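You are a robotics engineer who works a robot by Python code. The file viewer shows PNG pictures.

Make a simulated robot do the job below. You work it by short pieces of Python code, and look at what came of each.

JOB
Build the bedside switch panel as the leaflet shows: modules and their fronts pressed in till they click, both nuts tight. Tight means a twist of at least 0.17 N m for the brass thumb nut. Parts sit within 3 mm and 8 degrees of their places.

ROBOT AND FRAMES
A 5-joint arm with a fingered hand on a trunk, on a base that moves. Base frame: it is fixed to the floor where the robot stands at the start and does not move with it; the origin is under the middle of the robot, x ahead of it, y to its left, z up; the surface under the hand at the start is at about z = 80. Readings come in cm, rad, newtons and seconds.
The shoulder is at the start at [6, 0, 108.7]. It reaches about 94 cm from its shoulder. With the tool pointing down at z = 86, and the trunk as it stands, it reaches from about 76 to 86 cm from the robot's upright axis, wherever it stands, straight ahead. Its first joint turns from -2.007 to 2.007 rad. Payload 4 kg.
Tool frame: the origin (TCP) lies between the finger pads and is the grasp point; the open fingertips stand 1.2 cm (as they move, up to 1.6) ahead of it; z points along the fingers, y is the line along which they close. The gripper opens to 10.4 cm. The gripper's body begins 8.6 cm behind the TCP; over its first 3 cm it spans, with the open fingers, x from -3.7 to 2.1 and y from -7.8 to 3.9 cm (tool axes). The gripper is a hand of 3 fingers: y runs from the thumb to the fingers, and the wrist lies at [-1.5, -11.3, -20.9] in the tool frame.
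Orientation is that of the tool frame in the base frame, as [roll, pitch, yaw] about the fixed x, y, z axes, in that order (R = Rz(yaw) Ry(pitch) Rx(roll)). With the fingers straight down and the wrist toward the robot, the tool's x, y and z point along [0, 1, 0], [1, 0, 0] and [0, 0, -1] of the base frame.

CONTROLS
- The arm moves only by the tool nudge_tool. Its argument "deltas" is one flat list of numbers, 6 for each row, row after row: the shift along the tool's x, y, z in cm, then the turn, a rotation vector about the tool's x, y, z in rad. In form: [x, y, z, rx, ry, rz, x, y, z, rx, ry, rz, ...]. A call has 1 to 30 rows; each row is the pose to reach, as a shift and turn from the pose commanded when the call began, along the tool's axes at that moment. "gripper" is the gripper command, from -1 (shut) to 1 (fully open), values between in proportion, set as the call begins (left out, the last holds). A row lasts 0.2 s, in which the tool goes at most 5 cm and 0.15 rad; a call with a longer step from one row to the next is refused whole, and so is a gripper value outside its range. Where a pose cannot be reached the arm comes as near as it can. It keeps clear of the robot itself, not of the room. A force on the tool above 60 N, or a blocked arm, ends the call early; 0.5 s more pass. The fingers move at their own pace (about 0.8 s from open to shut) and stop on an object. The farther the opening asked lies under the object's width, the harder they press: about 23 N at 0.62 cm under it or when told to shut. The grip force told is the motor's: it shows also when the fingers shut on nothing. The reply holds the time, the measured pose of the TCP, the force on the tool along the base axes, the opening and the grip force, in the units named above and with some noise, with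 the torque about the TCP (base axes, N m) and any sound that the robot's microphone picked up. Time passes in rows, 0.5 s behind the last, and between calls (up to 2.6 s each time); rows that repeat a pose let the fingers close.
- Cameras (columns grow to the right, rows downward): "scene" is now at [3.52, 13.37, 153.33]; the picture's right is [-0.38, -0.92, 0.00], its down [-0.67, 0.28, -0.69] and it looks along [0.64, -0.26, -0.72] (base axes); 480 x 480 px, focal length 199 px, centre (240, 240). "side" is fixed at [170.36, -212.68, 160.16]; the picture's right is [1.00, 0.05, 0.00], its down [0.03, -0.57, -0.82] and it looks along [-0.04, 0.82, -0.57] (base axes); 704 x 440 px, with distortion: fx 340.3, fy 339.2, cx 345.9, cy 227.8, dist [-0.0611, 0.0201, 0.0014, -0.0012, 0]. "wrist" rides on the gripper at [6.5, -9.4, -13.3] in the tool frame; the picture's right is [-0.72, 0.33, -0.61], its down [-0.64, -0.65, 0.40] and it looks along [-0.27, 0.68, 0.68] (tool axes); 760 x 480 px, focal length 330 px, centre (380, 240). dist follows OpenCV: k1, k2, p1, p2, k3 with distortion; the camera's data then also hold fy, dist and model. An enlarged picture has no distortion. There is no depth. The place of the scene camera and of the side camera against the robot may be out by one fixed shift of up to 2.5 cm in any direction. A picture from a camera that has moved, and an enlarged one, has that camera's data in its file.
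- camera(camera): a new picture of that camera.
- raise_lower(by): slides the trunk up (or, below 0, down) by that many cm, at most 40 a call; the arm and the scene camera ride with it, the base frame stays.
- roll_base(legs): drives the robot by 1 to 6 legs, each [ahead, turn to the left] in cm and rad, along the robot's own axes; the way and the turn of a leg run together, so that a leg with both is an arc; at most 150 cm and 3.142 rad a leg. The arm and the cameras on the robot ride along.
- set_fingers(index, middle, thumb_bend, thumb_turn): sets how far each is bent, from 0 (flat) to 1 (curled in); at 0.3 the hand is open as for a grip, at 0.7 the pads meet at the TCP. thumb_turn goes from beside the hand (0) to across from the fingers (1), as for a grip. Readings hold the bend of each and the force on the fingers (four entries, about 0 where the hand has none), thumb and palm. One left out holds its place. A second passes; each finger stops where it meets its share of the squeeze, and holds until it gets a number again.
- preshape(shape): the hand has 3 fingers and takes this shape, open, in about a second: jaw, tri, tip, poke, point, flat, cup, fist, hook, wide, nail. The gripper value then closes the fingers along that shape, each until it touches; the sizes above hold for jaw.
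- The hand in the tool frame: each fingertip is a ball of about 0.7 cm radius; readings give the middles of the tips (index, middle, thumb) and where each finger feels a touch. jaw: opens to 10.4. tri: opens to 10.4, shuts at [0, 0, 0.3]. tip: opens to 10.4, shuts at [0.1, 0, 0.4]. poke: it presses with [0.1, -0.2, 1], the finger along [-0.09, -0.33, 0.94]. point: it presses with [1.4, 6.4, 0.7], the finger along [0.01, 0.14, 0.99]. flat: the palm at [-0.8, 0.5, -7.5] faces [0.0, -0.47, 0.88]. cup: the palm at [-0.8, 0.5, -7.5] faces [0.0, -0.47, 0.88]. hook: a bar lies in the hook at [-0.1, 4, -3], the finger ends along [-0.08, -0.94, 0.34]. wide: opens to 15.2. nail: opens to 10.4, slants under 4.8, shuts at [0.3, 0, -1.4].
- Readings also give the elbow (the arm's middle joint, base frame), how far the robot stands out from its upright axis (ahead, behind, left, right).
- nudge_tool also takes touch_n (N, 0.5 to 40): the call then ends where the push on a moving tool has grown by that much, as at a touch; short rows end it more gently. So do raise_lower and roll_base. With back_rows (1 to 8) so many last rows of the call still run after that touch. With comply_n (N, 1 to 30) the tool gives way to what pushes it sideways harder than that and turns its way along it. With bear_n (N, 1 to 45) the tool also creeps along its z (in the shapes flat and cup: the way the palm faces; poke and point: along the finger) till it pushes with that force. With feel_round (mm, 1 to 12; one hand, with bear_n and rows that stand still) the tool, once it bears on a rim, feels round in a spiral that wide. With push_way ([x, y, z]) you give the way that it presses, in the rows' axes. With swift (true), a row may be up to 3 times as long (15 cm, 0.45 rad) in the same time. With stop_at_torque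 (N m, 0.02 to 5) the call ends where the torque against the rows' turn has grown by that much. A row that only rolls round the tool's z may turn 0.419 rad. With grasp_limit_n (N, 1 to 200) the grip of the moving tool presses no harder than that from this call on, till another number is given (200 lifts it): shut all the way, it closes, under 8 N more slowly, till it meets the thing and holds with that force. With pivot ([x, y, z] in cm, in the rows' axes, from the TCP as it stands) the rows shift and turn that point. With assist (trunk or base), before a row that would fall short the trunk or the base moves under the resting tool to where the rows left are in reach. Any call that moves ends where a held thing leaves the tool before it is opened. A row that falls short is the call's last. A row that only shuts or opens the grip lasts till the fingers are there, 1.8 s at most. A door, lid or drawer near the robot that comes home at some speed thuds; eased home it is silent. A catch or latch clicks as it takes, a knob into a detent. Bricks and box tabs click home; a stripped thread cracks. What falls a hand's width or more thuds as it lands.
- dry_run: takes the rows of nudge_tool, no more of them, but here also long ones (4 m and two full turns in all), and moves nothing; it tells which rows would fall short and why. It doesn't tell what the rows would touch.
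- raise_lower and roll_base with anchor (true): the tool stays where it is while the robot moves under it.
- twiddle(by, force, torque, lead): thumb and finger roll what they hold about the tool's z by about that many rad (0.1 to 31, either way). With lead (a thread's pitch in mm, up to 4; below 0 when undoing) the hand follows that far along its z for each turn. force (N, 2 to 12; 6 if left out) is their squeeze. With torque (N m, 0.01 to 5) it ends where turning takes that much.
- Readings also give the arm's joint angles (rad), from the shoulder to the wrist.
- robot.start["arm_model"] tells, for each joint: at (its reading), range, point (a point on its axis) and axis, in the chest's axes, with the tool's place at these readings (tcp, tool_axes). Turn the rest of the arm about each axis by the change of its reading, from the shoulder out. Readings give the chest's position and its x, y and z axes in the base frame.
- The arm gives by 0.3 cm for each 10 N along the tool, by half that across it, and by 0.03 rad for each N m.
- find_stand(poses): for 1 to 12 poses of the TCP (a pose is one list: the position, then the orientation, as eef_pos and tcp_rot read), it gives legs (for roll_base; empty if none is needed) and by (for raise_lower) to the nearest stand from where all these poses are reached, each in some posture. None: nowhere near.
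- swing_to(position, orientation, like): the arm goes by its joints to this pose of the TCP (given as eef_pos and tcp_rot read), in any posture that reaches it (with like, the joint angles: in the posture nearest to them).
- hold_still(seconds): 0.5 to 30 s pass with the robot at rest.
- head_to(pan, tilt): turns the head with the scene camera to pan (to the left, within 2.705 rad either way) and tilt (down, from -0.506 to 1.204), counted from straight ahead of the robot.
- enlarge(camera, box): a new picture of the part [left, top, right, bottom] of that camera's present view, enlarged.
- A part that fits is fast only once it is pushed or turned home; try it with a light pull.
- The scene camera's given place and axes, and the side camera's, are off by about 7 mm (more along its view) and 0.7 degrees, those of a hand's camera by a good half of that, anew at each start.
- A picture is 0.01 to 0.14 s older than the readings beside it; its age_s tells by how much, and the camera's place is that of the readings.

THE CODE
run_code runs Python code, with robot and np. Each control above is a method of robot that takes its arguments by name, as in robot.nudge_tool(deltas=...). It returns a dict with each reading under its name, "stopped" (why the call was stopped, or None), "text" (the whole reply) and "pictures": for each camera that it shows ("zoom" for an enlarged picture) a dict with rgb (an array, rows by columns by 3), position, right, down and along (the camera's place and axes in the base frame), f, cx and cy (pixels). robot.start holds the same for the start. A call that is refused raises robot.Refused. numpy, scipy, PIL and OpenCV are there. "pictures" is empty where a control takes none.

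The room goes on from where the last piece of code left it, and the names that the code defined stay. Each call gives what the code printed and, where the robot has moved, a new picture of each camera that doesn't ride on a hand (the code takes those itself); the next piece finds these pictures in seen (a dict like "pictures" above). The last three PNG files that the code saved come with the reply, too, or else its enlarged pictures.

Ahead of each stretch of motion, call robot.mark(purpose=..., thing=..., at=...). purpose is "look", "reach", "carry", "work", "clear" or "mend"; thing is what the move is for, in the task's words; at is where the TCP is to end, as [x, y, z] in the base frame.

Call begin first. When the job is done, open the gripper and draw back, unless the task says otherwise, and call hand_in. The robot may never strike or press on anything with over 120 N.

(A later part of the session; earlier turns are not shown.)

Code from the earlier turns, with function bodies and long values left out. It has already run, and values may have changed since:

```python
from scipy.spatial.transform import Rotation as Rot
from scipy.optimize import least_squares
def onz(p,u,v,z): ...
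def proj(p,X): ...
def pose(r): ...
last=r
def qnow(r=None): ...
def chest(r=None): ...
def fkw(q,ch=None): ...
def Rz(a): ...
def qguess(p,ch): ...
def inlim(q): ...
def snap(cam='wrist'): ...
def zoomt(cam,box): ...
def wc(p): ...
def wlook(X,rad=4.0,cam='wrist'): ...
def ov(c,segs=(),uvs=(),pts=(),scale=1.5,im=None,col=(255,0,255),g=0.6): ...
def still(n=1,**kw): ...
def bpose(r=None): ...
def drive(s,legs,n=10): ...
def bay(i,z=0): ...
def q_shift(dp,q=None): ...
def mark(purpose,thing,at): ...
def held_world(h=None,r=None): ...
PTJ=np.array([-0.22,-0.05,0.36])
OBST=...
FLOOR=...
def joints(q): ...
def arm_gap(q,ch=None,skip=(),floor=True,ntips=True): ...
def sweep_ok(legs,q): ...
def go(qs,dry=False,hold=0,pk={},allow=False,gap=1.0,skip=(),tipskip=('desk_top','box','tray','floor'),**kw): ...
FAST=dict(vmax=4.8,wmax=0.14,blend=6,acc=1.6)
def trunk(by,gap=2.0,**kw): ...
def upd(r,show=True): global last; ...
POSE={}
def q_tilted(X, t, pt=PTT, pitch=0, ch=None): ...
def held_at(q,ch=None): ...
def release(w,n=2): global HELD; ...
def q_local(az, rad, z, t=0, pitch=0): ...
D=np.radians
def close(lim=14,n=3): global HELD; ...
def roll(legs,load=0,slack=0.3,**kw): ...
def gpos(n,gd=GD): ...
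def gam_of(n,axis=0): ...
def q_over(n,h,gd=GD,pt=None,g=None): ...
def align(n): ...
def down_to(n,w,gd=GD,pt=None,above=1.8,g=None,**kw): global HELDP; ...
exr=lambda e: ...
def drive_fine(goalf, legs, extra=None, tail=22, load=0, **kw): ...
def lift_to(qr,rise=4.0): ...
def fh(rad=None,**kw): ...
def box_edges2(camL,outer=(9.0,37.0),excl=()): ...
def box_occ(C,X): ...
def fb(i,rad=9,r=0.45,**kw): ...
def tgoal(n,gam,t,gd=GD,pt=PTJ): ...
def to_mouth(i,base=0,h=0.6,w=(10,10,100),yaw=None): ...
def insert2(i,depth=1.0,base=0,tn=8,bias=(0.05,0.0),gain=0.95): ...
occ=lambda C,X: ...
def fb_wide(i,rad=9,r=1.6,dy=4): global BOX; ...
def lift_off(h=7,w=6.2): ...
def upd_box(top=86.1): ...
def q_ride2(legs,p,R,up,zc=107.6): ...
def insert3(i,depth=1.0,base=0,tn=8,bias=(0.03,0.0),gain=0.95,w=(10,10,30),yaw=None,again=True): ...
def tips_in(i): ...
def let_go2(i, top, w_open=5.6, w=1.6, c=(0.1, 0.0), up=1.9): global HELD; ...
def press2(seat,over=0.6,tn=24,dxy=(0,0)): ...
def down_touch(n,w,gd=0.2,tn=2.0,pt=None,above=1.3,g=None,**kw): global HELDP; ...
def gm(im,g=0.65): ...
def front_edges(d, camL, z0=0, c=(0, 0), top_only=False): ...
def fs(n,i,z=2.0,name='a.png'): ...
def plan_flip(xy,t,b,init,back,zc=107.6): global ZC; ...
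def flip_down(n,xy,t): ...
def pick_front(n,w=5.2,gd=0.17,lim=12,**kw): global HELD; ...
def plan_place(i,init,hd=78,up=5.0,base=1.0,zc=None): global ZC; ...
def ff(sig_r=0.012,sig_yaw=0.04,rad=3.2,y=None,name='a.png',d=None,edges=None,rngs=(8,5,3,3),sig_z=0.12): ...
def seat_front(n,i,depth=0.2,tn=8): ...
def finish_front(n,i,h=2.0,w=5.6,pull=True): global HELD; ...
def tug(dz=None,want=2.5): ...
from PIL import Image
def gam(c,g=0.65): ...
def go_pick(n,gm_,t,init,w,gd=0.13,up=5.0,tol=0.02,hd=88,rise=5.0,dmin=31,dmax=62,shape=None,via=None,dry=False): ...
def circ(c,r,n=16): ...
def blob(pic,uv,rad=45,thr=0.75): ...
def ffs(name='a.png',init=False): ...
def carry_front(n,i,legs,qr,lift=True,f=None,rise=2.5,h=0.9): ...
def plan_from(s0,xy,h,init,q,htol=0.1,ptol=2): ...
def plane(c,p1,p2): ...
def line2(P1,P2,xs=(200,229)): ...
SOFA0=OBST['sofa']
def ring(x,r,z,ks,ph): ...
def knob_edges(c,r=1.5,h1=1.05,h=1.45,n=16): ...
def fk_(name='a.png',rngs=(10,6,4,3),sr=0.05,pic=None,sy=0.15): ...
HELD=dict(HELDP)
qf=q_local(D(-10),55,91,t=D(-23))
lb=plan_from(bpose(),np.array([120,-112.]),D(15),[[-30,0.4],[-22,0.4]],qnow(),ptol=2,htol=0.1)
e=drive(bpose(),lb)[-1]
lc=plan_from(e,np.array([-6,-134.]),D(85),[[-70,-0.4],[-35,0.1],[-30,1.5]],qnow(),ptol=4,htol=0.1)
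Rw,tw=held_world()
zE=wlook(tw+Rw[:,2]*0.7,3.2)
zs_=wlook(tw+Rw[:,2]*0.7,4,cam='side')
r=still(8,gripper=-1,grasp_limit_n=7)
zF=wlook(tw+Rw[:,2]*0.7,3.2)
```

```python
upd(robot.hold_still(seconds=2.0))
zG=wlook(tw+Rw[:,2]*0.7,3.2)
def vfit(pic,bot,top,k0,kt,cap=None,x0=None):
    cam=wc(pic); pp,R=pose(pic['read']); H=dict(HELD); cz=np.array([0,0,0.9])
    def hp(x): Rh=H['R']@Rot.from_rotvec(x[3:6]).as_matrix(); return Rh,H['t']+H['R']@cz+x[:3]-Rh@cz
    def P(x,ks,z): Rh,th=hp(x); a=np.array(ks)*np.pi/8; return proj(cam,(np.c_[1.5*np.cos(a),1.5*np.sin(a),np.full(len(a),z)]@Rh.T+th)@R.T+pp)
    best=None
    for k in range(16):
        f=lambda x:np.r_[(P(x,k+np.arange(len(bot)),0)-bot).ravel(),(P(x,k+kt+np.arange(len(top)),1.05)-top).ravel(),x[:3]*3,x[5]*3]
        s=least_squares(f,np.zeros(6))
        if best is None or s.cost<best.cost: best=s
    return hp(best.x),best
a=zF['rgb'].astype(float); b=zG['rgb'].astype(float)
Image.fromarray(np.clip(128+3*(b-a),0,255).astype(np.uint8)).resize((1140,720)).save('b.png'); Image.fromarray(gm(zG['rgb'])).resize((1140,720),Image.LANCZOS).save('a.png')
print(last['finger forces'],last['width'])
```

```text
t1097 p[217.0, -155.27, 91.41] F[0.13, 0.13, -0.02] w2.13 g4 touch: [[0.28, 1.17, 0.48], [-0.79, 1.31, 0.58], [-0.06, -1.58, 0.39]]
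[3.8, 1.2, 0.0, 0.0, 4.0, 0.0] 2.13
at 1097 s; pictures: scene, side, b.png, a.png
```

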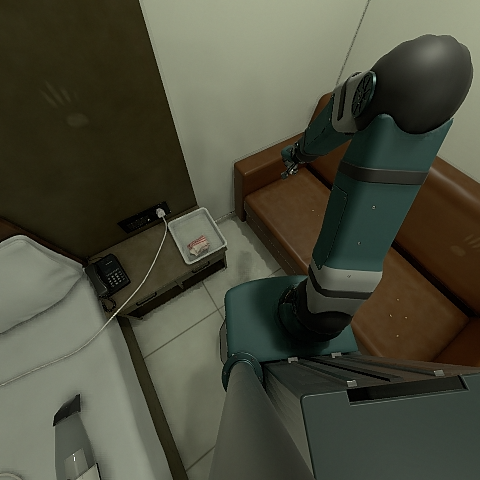

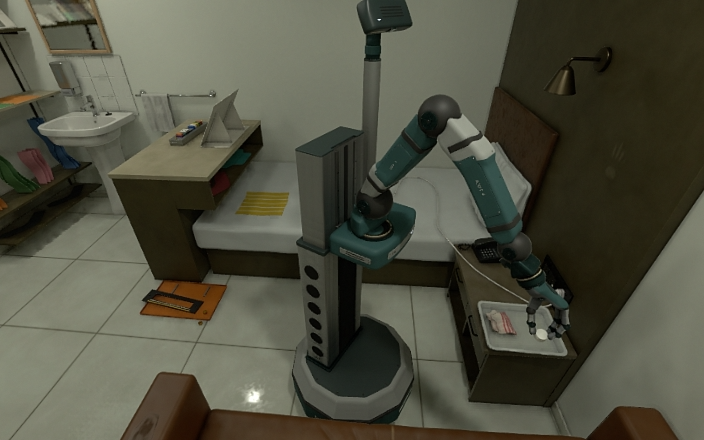

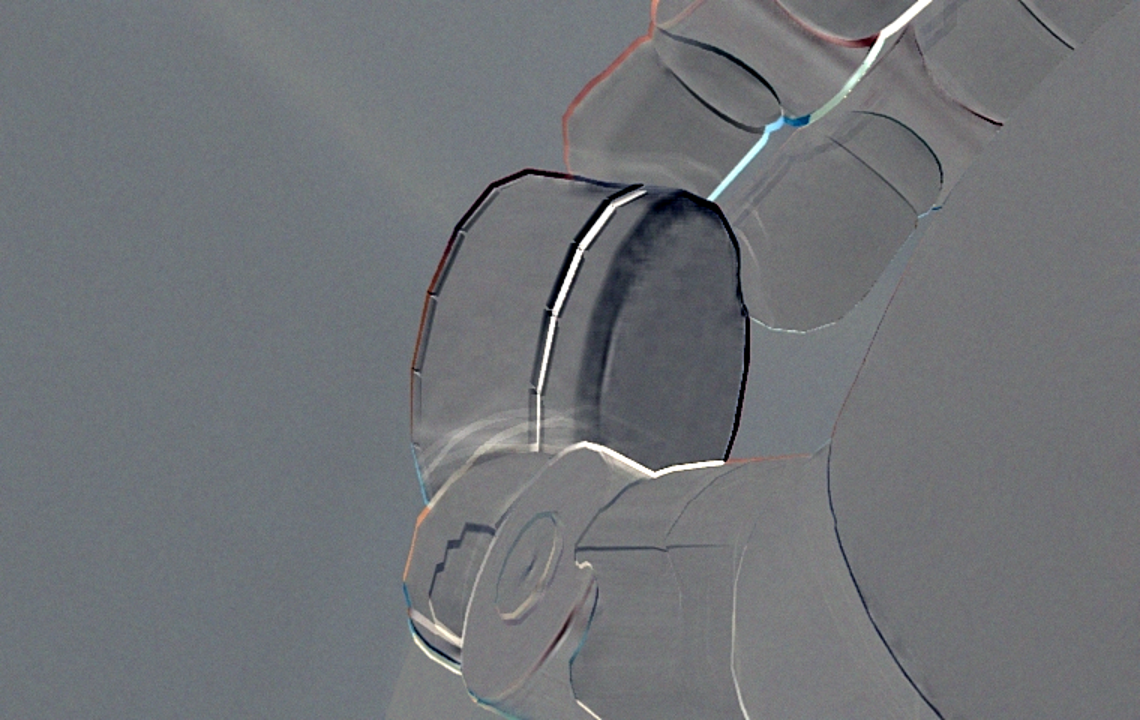

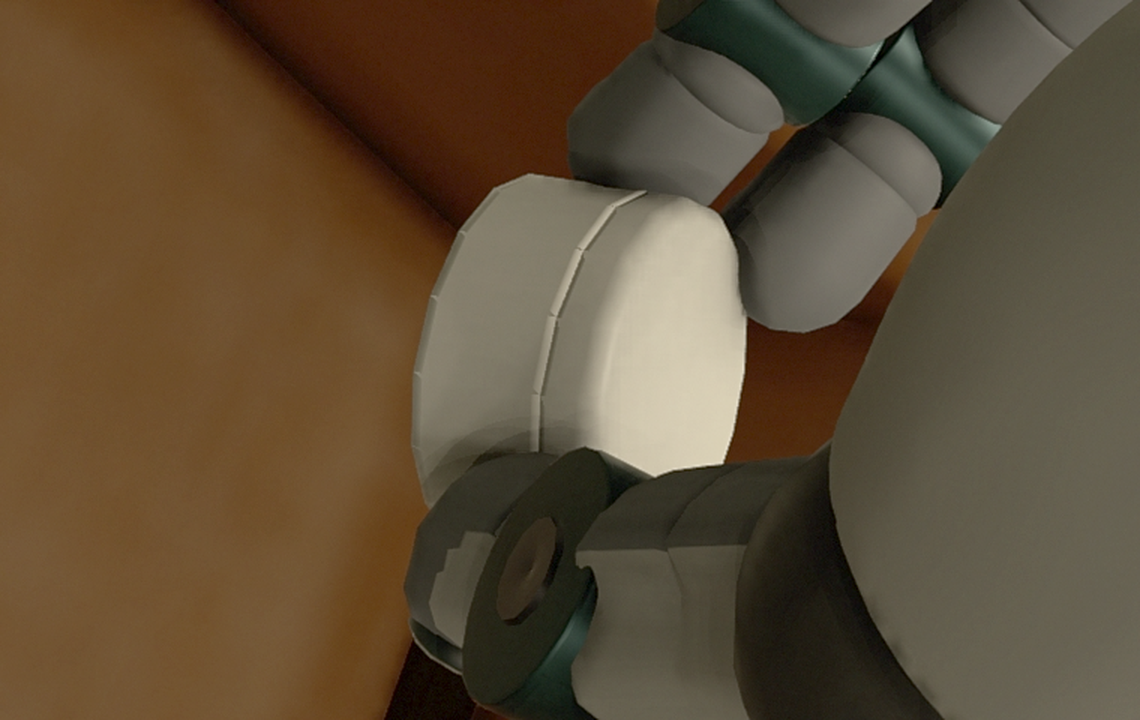

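```python
fw=snap('wrist'); Image.fromarray(gm(fw['rgb'])).save('a.png')
zs1=zoomt('scene',[250,150,370,270]); Image.fromarray(gm(zs1['rgb'])).save('b.png')
print(OBST['sofa'])
```

```text
([(103.5, -240), (262, -245), (262, -160), (106, -152.8)], 0, 60.5)
at 1097 s; pictures: a.png, b.png
```

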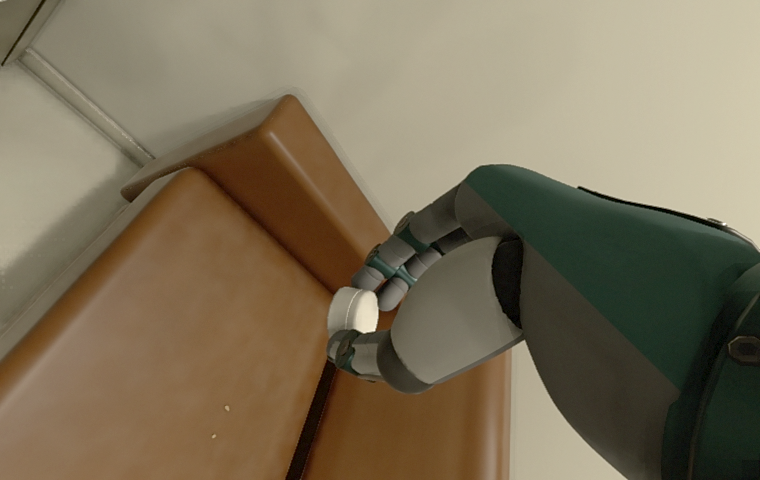

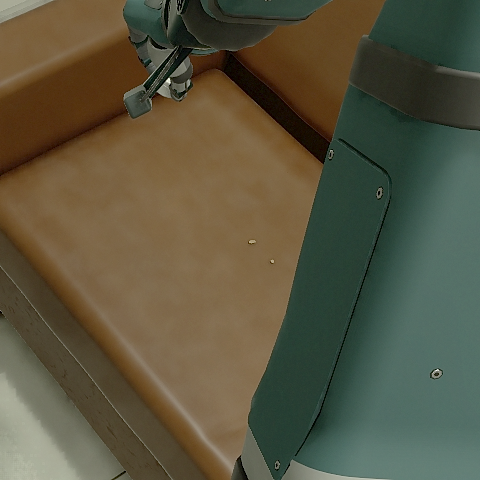

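```python
def tri2(c1,p1,c2,p2):
    o1,o2=np.array(c1['position']),np.array(c2['position']); d1=onz(c1,*p1,0)-o1; d2=onz(c2,*p2,0)-o2
    s=np.linalg.lstsq(np.c_[d1,-d2],o2-o1,rcond=None)[0]; a,b=o1+s[0]*d1,o2+s[1]*d2; return ((a+b)/2).round(1),np.linalg.norm(a-b).round(2)
print(tri2(wc(fw),(227,408),zs1,(252,242)),tri2(wc(fw),(214,436),zs1,(272,261)))
bot=np.array([(528,174),(492,191),(459,233),(432,294),(415,372),(413,447)])/1.5; top=np.array([(615,205),(581,250),(553,316),(537,394)])/1.5
(Rh,th),s=vfit(zG,bot,top,0,1); print(Rh[:,2],th+Rh[:,2]*0.9,np.abs(s.fun).mean(),s.x)
HELD['R'],HELD['t']=Rh,th
pp,R=pose(zG['read']); c=dict(wc(zG)); c['rgb']=zG['rgb']; Rw,tw=R@Rh,pp+R@th
ov(c,[(Rw@a+tw,Rw@b+tw) for a,b in knob_edges(Rw.T@(c['position']-tw))]).save('a.png'); print(Rw[:,2])
```

```text
(array([ 214. , -187.4,   41.4]), np.float64(0.15)) (array([ 209.4, -187.2,   41.6]), np.float64(0.11))
[-0.612  0.012 -0.79 ] [-0.086 -0.218  0.695] 0.7216287892692771 [-0.15   0.27   0.643  0.144 -0.111 -0.024]
[-0.037 -0.254  0.967]
at 1097 s; pictures: a.png
```

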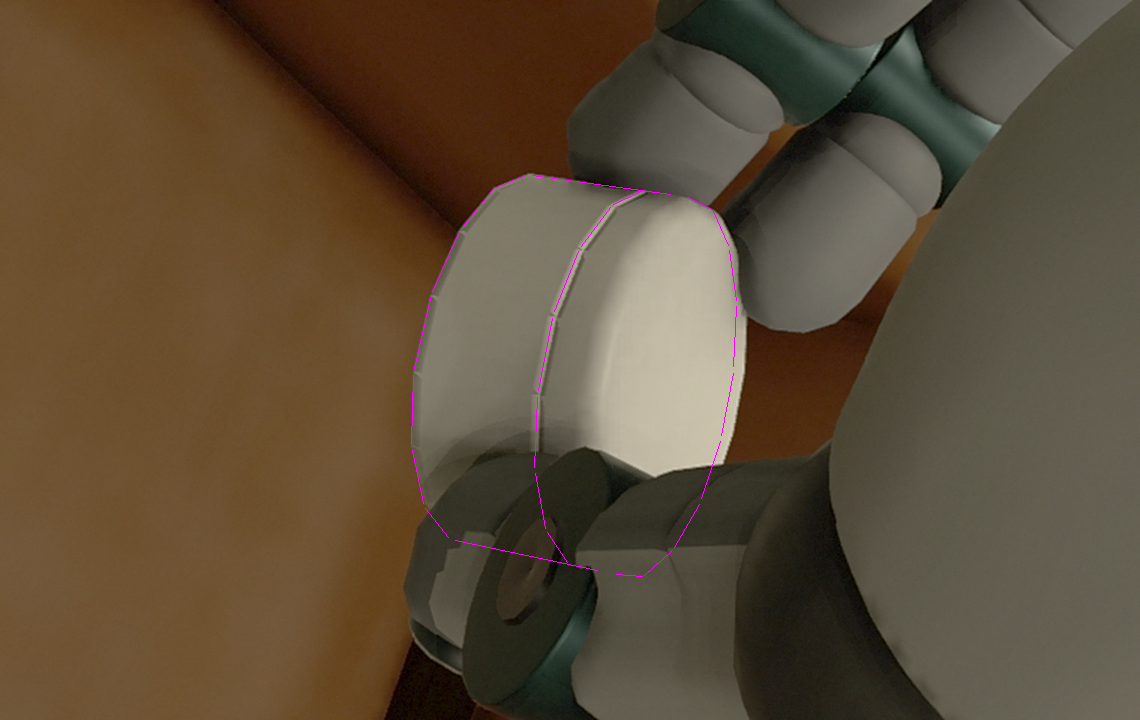

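```python
OBST['seat']=([(120,-205),(250,-208),(250,-157.2),(120,-154)],24.5,41.5)
XS=np.array([203,-170.,41.4]); mark('mend','knob',XS+[0,0,1.5])
qh=q_tilted(XS+[0,0,4.2],D(-32),pt=PTJ); qd=q_tilted(XS+[0,0,0.2],D(-32),pt=PTJ); print(held_at(qd)[0][:,2],arm_gap(qd,skip=('sofa',),ntips=False))
r=go([q_tilted(XS+[2,2,16],D(-30),pt=PTJ),qh],pk=dict(FAST,vend=0.6),skip=('sofa',),tipskip=()); assert r['width']>1.7
r=go([qd],pk=dict(vmax=0.45,vend=0.3,acc=0.3),touch_n=1.5,skip=('sofa',),tipskip=('seat',)); print(r['finger forces'],held_world()[1])
```

```text
[-0.028 -0.097  0.995] (2.1, 'seat', 'thumbIP')
t1100 p[203.14, -169.79, 45.81] F[0.7, 0.6, -0.7] w2.16 g7 touch: [[0.46, 1.23, 0.36], [-0.76, 1.3, 0.61], [0.06, -1.49, 0.43]]
t1103 p[203.32, -169.73, 42.15] F[-0.4, 0.6, 0.5] w2.16 g7 touch: [[0.43, 1.19, 0.4], [-0.84, 1.26, 0.61], [-0.02, -1.5, 0.39]] stopped: stopped in row 10: the force on the tool changed by as much as was asked; the commanded pose now lies on the r
[4.6, 2.1, 0.1, 0.0, 5.9, 0.0] [ 202.979 -169.969   40.71 ]
at 1103 s; pictures: scene, side
```

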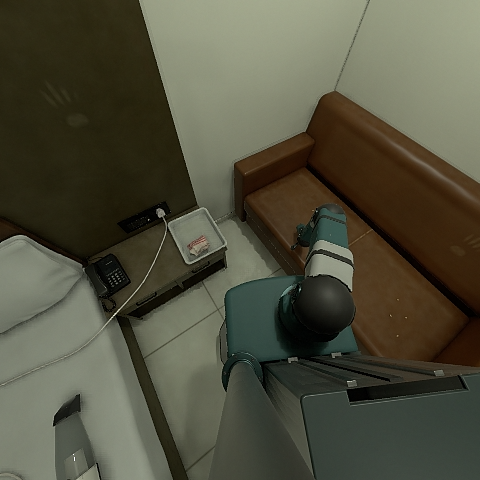

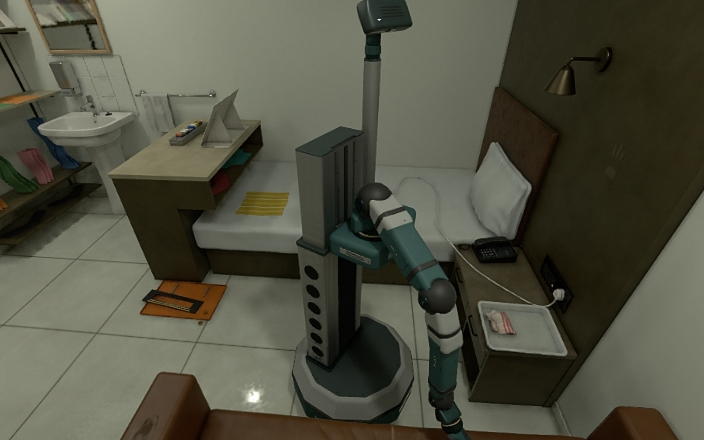

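```python
Rw,tw=held_world(); zH=wlook(tw+Rw[:,2]*0.7,4.5); Image.fromarray(gm(zH['rgb'])).resize((1140,720),Image.LANCZOS).save('a.png')
zI=wlook(tw+Rw[:,2]*0.7,6,cam='scene'); Image.fromarray(gm(zI['rgb'])).save('b.png'); print(last['text'])
```

```text
clock: 1103.1
eef_pos: [203.32, -169.73, 42.15]
tcp_rot: [3.135, 0.56, 1.166]
contact_force: [-0.4, 0.6, 0.5]
moment: [-0.01, 0.01, -0.01]
width: 2.16
grasp_force: 6.8
shape: jaw
bend: [0.63, 0.63, 0.6, 1.0]
finger forces: [4.6, 2.1, 0.1, 0.0, 5.9, 0.0]
fingertips: [[0.57, 1.58, 0.42], [-1.05, 1.65, 0.42], [-0.08, -2.0, 0.32]]
touch: [[0.43, 1.19, 0.4], [-0.84, 1.26, 0.61], [-0.02, -1.5, 0.39]]
joint angles: [0.501, 1.841, 0.0, 1.112, 0.0, -0.642, -0.803]
elbow: [190.88, -147.45, 94.99]
joints allow a turn about the tool's z of: [0.0, 0.0]
trunk travel left (down, up): [-58.7, 40.3]
robot x, y, heading: [169.26, -117.63, -0.514]
stands out: [60.8, 28.6, 32.6, 32.6]
chest position: [169.14, -117.61, 107.42]
chest axes: [[0.8716, -0.4903, 0.0], [0.4903, 0.8716, 0.0], [0.0, 0.0, 1.0]]
head pan, tilt: [-0.098, 1.101]
stops so far: 2
stopped in row 10: the force on the tool changed by as much as was asked; the commanded pose now lies on the row's line, as far along as the tool got
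at 1103 s; pictures: a.png, b.png
```

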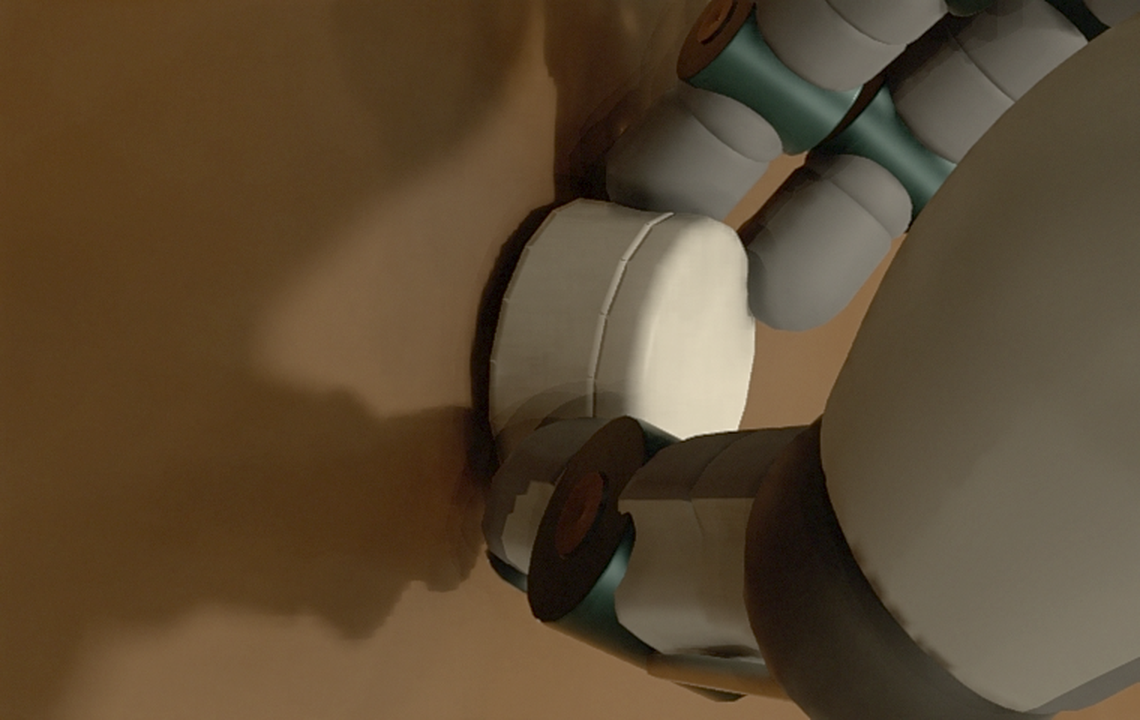

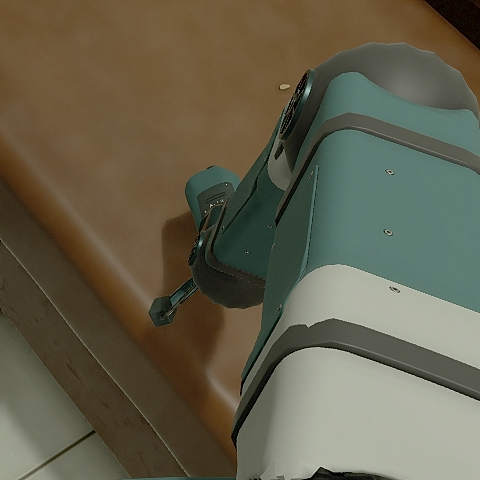

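```python
Rw,tw=held_world(); KS=np.r_[(tw+Rw[:,2]*0.9)[:2]+[0,0.1],40.55]
release(4.4)
POSE['knob']=(Rz(np.arctan2(Rw[1,0],Rw[0,0])),KS.copy())
qh=q_tilted(KS+[0,0,3.2],0,pt=PTJ); J=joints(qh)[0]; print(np.linalg.norm(J[3]-J[1]))
r=go([q_shift([0,0,1.2]),qh],pk=dict(vmax=2.5,vend=0.4,acc=0.6,blend=1.0),skip=('sofa','seat'))
zJ=wlook(KS+[0,0,0.7],3.2); c=dict(wc(zJ)); c['rgb']=zJ['rgb']; Rk=POSE['knob'][0]
ov(c,[(Rk@a+KS,Rk@b+KS) for a,b in knob_edges(Rk.T@(c['position']-KS))]).save('a.png')
```

```text
t1104 p[203.33, -169.71, 42.14] F[-0.07, -0.14, 0.23] w4.29 g0
62.366931666244376
t1107 p[203.23, -169.94, 44.05] F[-0.8, -0.5, -0.7] w4.30 g0
at 1107 s; pictures: scene, side, a.png
```

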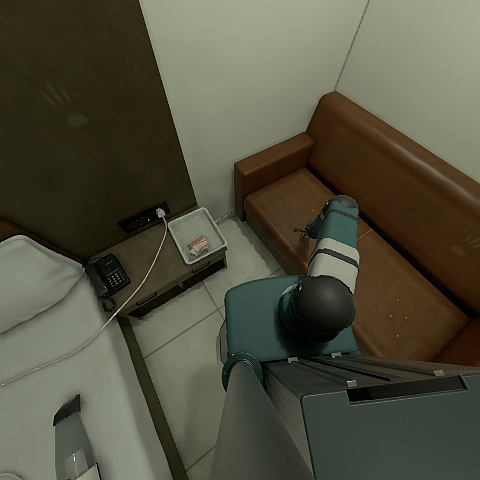

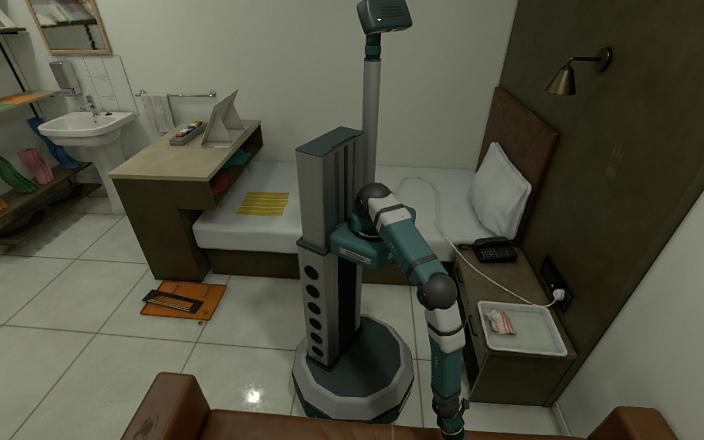

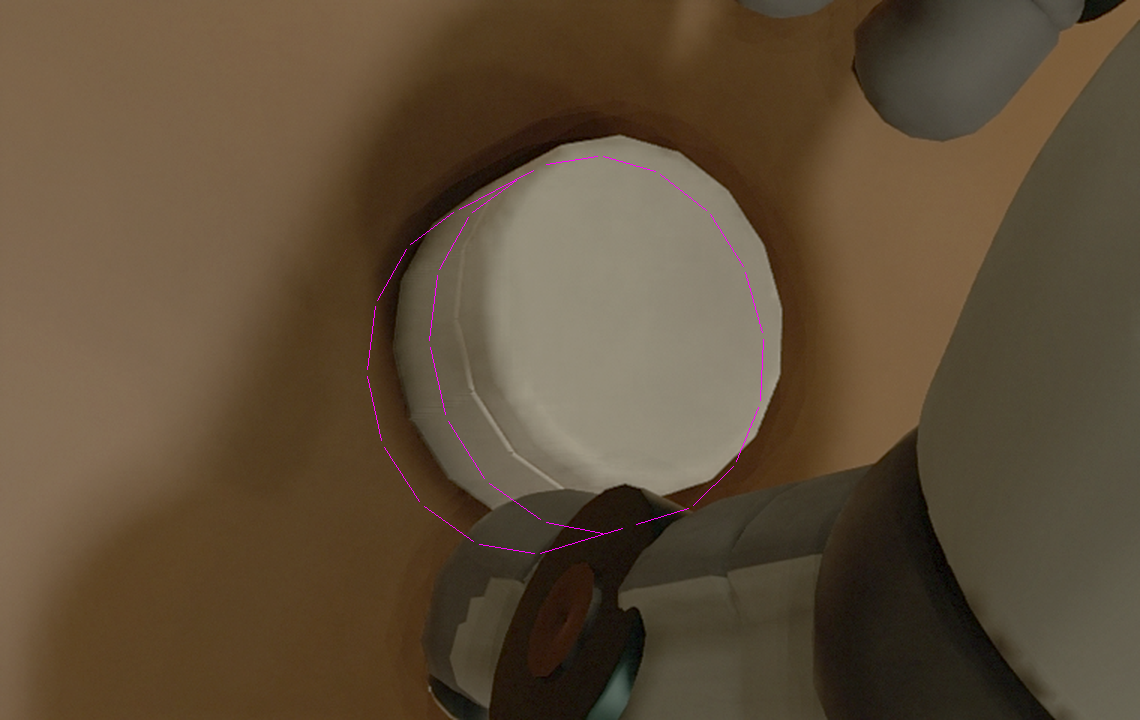

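```python
def kfit(pic,R0,t0,bot,top,kt,cap,kc,sig=(0.3,0.3,0.3),sr=0.1,h=1.45,rc=1.5):
    cam=wc(pic); cz=np.array([0,0,0.9]); bot,top,cap=[np.array(v,float).reshape(-1,2)/1.5 for v in (bot,top,cap)]
    def hp(x): Rh=R0@Rot.from_rotvec(x[3:6]).as_matrix(); return Rh,t0+R0@cz+x[:3]-Rh@cz
    def P(x,ks,z,r=1.5):
        if not len(ks): return np.zeros((0,2))
        Rh,th=hp(x); a=np.array(ks)*np.pi/8; return proj(cam,np.c_[r*np.cos(a),r*np.sin(a),np.full(len(a),z)]@Rh.T+th)
    best=None
    for k in range(16):
        f=lambda x:np.r_[(P(x,k+np.arange(len(bot)),0)-bot).ravel(),(P(x,k+kt+np.arange(len(top)),1.05)-top).ravel(),(P(x,k+kc-np.arange(len(cap)),h,rc)-cap).ravel(),x[:3]/sig,x[3:5]/sr,x[5]*3]
        s=least_squares(f,np.zeros(6))
        if best is None or s.cost<best.cost: best=s
    print('res',np.abs(best.fun).mean().round(2),best.x.round(3)); Rk,tk=hp(best.x); c=dict(cam); c['rgb']=pic['rgb']
    ov(c,[(Rk@a+tk,Rk@b+tk) for a,b in knob_edges(Rk.T@(c['position']-tk))]).save('a.png'); return Rk,tk
Rk,tk=kfit(zJ,POSE['knob'][0],KS,[(434,223),(401,280),(394,347),(410,418),(450,478)],[(465,252),(456,320),(471,390),(513,452)],1,[(562,145),(621,135),(680,152),(729,189),(765,246),(782,311),(779,376),(755,436),(713,481)],-1)
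print(Rk[:,2],tk)
```

```text
res 0.64 [ 0.07  -0.394 -0.118 -0.012  0.005  0.007]
[0.001 0.013 1.   ] [ 203.019 -170.359   40.432]
at 1107 s; pictures: a.png
```

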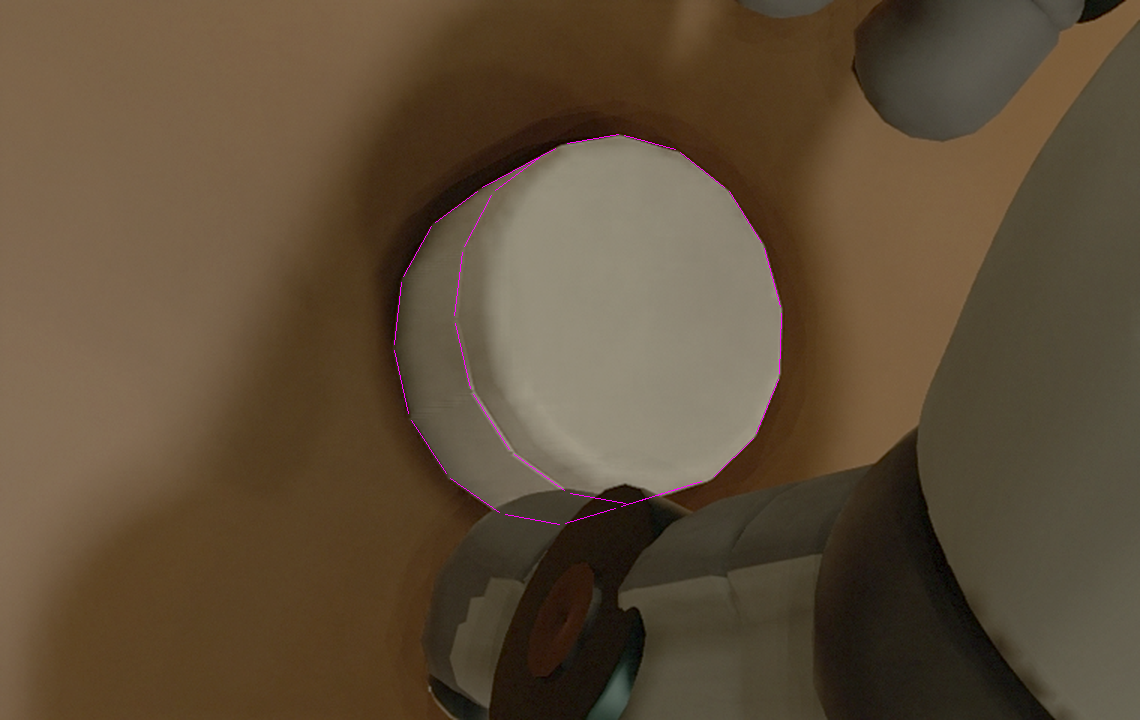

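```python
POSE['knob']=(Rz(np.arctan2(Rk[1,0],Rk[0,0])),tk.copy()); PTK=np.array([-0.2,-0.15,0.36])
qb=q_tilted(tk+[0,0,0.93],0,pt=PTK); qa=q_tilted(tk+[0,0,2.1],0,pt=PTK); pb,Rb=fkw(qb)
r=go([qa,qb],pk=dict(vmax=1.0,vend=0.12,acc=0.25,blend=0.6),touch_n=2.2,skip=('sofa','seat')); print(pose(r)[0]-pb,r['finger forces'])
HELDP=dict(n='knob',R=Rb.T@POSE['knob'][0],t=Rb.T@(tk-pose(r)[0]))
r=close(11,n=2); assert 2.0<r['width']<3.1
mark('carry','knob',bay(5,2.6))
r=go([q_shift([0,0,0.8]),q_shift([0,0,4])],pk=dict(vmax=1.5,vend=1.2,acc=0.4),skip=('sofa','seat')); print(r['finger forces'],r['width'])
Rw,tw=held_world(); zK=wlook(tw+Rw[:,2]*0.7,3.2); c=dict(wc(zK)); c['rgb']=zK['rgb']
ov(c,[(Rw@a+tw,Rw@b+tw) for a,b in knob_edges(Rw.T@(c['position']-tw))]).save('a.png')
```

```text
t1109 p[203.23, -170.36, 41.82] F[0.1, -0.1, -0.6] w4.30 g0
[-0.036  0.036  0.098] [0.1, 0.0, 0.0, 0.1, 0.0, 0.0]
t1110 p[203.24, -170.37, 41.85] F[-0.12, -0.06, 0.11] w2.01 g9 touch: [[0.51, 1.22, 0.37], [-0.95, 1.28, 0.27], [0.02, -1.58, 0.4]]
   forces [5.7, 2.4, 0.0, 0.1, 7.9, 0.1] [[0.58, 1.67, 0.57], [-1.11, 1.72, 0.4], [0.01, -2.14, 0.39]]
t1112 p[203.24, -170.38, 45.79] F[0.3, 0.0, -0.7] w2.12 g11 touch: [[0.51, 1.14, 0.44], [-0.9, 1.12, 0.18], [0.02, -1.46, 0.28]]
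[7.6, 2.4, 0.1, 0.1, 10.3, 0.1] 2.12
at 1112 s; pictures: scene, side, a.png
```

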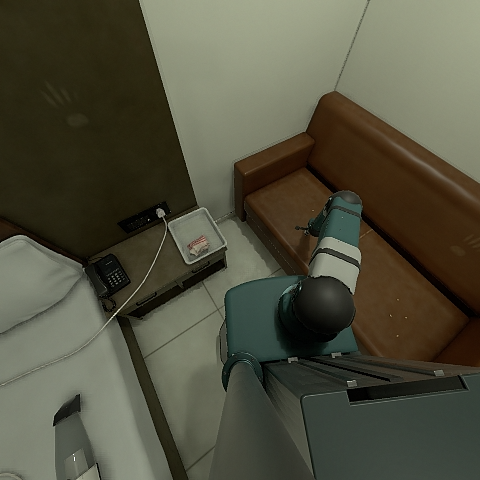

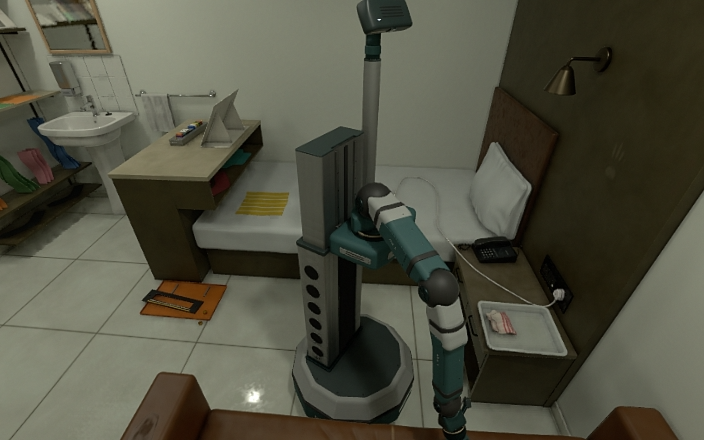

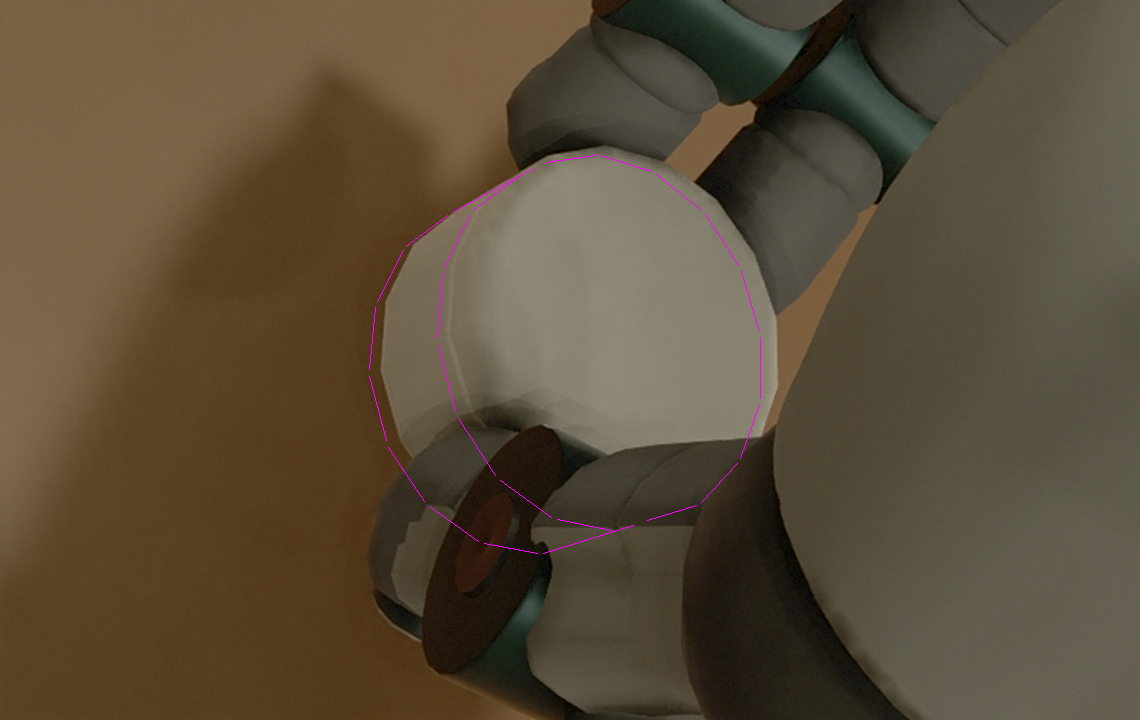

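```python
POSE.pop('knob',None)
qf=q_local(D(-10),55,91,t=0)
r=go([q_shift([1,2,18]),qf],pk=dict(FAST,vend=0.8),skip=('sofa',),tipskip=()); assert np.linalg.norm(pose(r)[0]-fkw(qf)[0])<1.5 and r['width']>1.8
OBST.pop('seat')
def kshow(name='a.png'):
    Rw,tw=held_world(); z=wlook(tw+Rw[:,2]*0.7,3.2); c=dict(wc(z)); c['rgb']=z['rgb']
    ov(c,[(Rw@a+tw,Rw@b+tw) for a,b in knob_edges(Rw.T@(c['position']-tw))]).save(name); return z
zL=kshow()
```

```text
t1115 p[216.9, -155.63, 91.4] F[1.1, -0.2, 0.7] w2.14 g11 touch: [[0.58, 1.19, 0.43], [-0.88, 1.17, 0.17], [0.15, -1.51, 0.3]]
at 1115 s; pictures: scene, side, a.png
```

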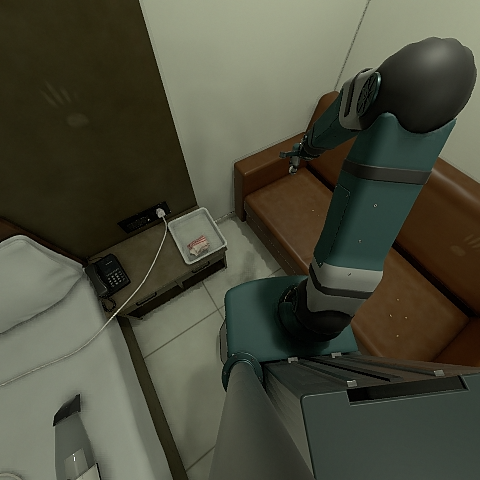

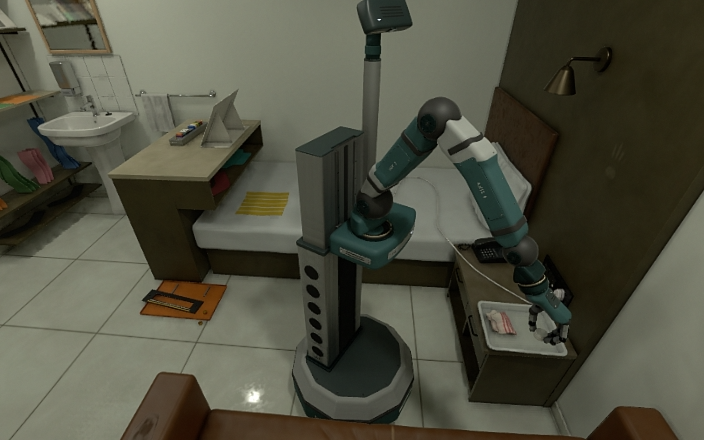

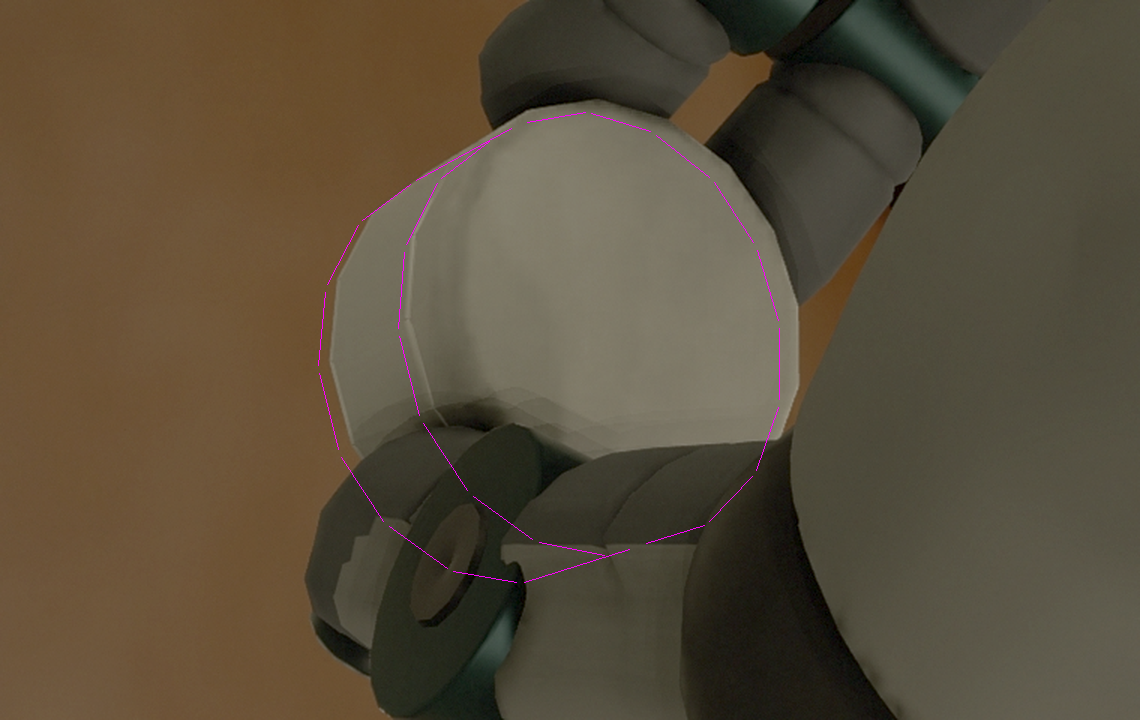

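```python
lb=plan_from(bpose(),np.array([120,-112.]),D(15),lb,qnow(),ptol=2,htol=0.1); roll(lb)
lc=plan_from(bpose(),np.array([-6,-134.]),D(85),lc,qnow(),ptol=4,htol=0.1); assert lc and last['width']>1.8
roll(lc); zL=kshow()
print(bay(5,1.0))
```

```text
legs [[-14.72, 0.3087], [-33.76, 0.3656]] viol -0.000 end [ 122.  -111.8] 9
t1119 p[182.87, -111.8, 91.36] F[0.3, 0.6, 0.0] w1.94 g11 touch: [[0.55, 1.15, 0.41], [-0.92, 1.21, 0.2], [-0.08, -1.48, 0.28]]
base [ 121.93 -111.53] 9.0 planned [ 121.99 -111.78] 9.3 read [122.14, -111.68, 0.157]
legs [[-22.69, 0.1053], [-86.57, -0.3568], [-22.4, 1.4782]] viol -0.000 end [  -2.4 -135.7] 79
t1128 p[17.86, -78.15, 91.48] F[0.0, 0.2, -0.9] w1.95 g11 touch: [[0.58, 1.32, 0.34], [-0.92, 1.33, 0.16], [0.23, -1.36, 0.4]] cut short: leg 3
base [  -2.45 -135.59] 79.7 planned [  -2.39 -135.71] 79.3 read [-2.44, -135.63, 1.389]
[52.449  6.369 85.032]
at 1128 s; pictures: scene, side, a.png
```

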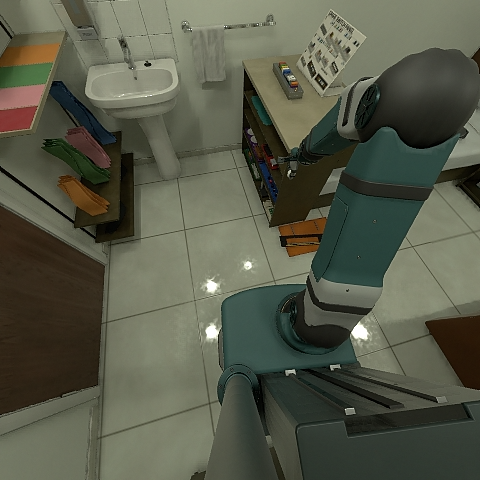

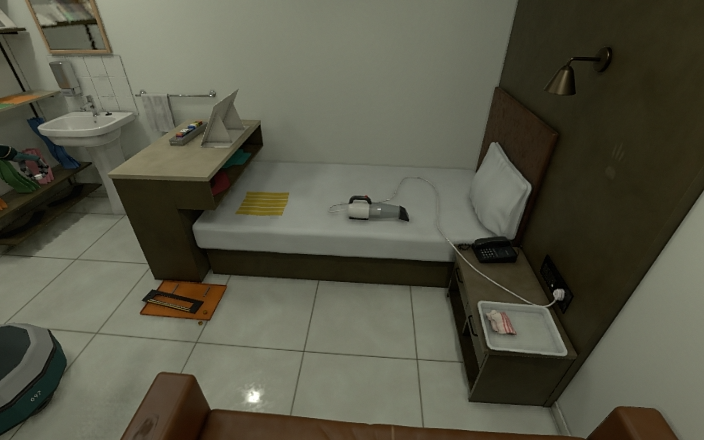

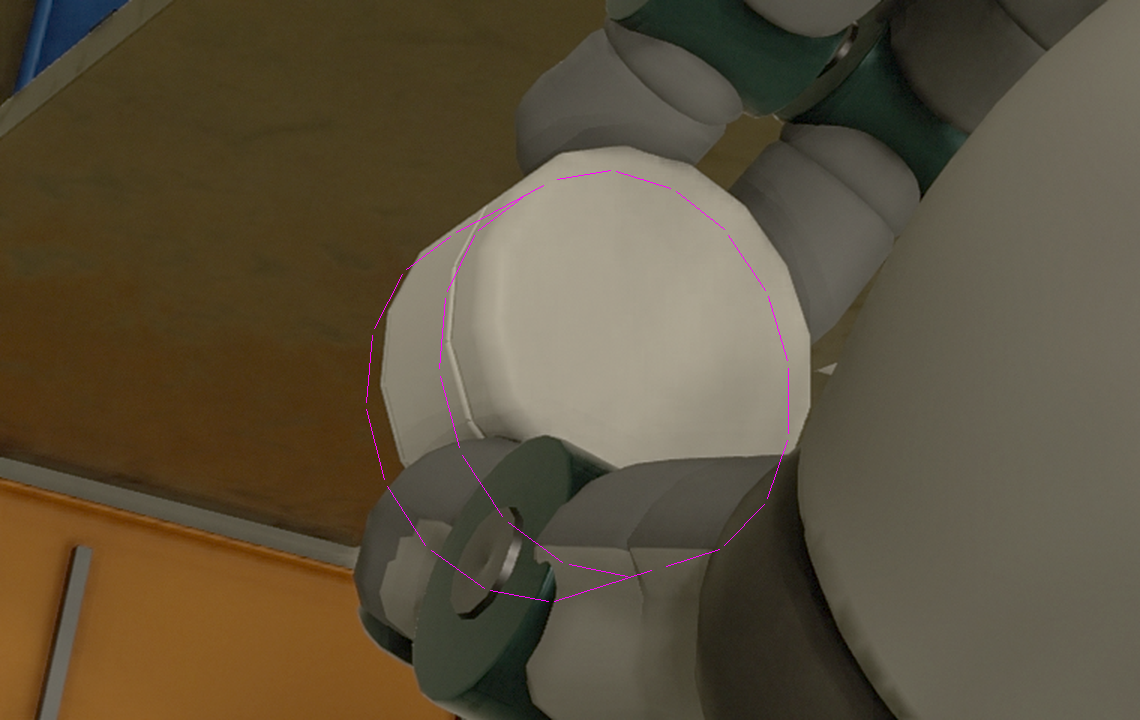

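```python
def kheld(z,bot,top,kt,cap,kc):
    pp,R=pose(z['read']); Rk,tk=kfit(z,R@HELD['R'],pp+R@HELD['t'],bot,top,kt,cap,kc,sig=(0.1,0.1,0.1),sr=0.03)
    HELD['R'],HELD['t']=R.T@Rk,R.T@(tk-pp); print('held',HELD['t'],HELD['R'][:,2])
kheld(zL,[(421,251),(388,313),(381,386),(397,456)],[(483,212),(455,267),(449,341),(472,423)],0,[(562,153),(626,146),(692,164),(748,207),(790,269),(811,338),(810,402),(792,454)],-1)
def q_axis(X,ch=None,ax=(0,0,1)):
    # the held round thing's origin at X with its axis upright
    ch=ch or chest()
    def f(q): Rw,tw=held_at(q,ch); return np.r_[tw-X,30*(Rw[:2,2]-ax[:2])]
    s=least_squares(f,qguess(X,ch)); assert np.linalg.norm(s.fun)<0.02 and inlim(s.x),(s.fun,s.x); return s.x
ld=plan_from(bpose(),np.array([-4,-2.]),D(74),[[70,0.35],[65,-0.45]],q_local(D(-75),55,91),ptol=1.5,htol=0.08)
e=drive(bpose(),ld)[-1]; qr=q_axis(bay(5,6.5),(np.r_[e[:2],chest()[0][2]],Rz(e[2]))); print(qr,sweep_ok(ld,qr))
```

```text
res 1.89 [ 0.009  0.171  0.194 -0.008  0.088 -0.022]
held [-0.208  0.054  1.19 ] [ 0.087  0.008 -0.996]
legs [[68.03, 0.3887], [64.97, -0.4075]] viol -0.000 end [-3.7 -3.5] 79
[1.334 0.422 2.013 0.047 0.143] True
at 1128 s; pictures: a.png
```

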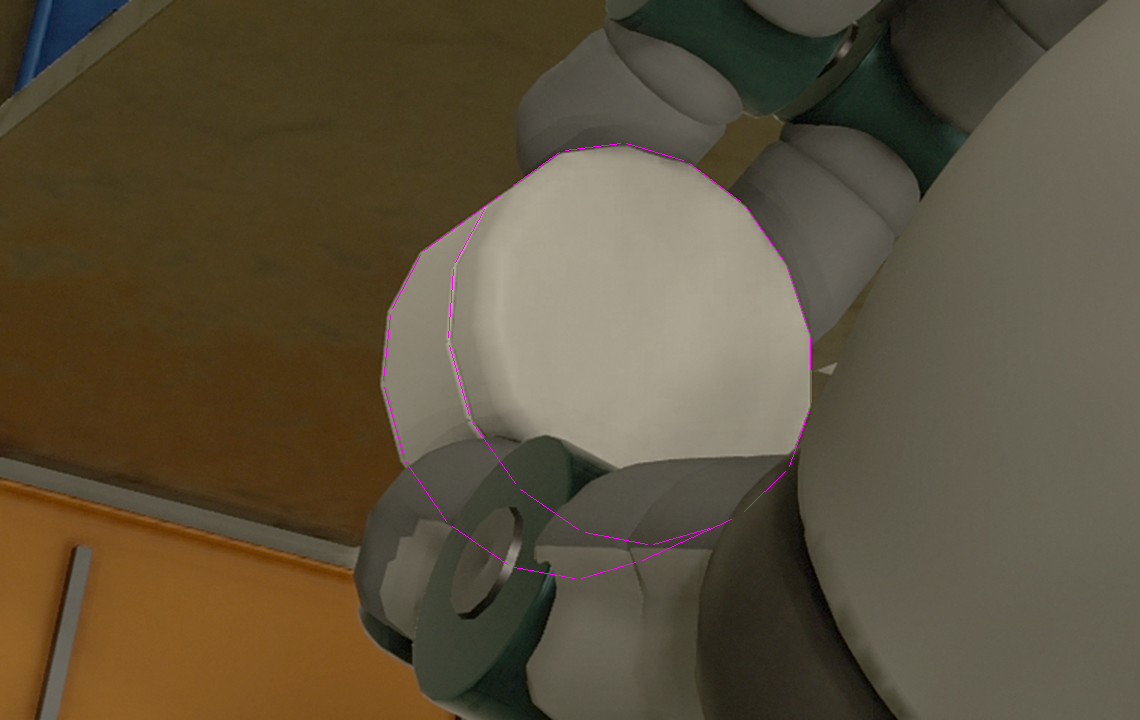

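```python
r=go([qr],pk=dict(FAST,vend=0.8),tipskip=()); assert np.linalg.norm(pose(r)[0]-fkw(qr)[0])<1.5 and r['width']>1.7
roll(ld); zL=kshow(); fb(5,rad=9,r=0.9); print(last['fingertips'],last['finger forces'])
```

```text
t1132 p[53.39, -124.66, 91.54] F[-0.4, 0.2, -0.3] w1.96 g11 touch: [[0.6, 1.28, 0.4], [-0.93, 1.25, 0.19], [-0.03, -1.41, 0.21]]
t1139 p[52.38, 6.26, 91.63] F[-0.6, 0.9, -0.3] w2.02 g11 touch: [[0.56, 1.3, 0.41], [-0.72, 1.29, 0.3], [0.02, -1.46, 0.35]]
base [-3.67 -3.77] 78.6 planned [-3.71 -3.6 ] 78.6 read [-3.75, -3.4, 1.365]
bay 6 [52.497  6.159 84.081] change [ 0.048 -0.21   0.049] [0.292 1.165 0.057] 357 0.96 yaw -4.49
[[0.79, 1.62, 0.46], [-1.09, 1.55, 0.43], [0.06, -1.96, 0.28]] [8.7, 2.8, 0.0, 0.1, 10.4, 0.0]
at 1139 s; pictures: scene, side, a.png, b.png
```

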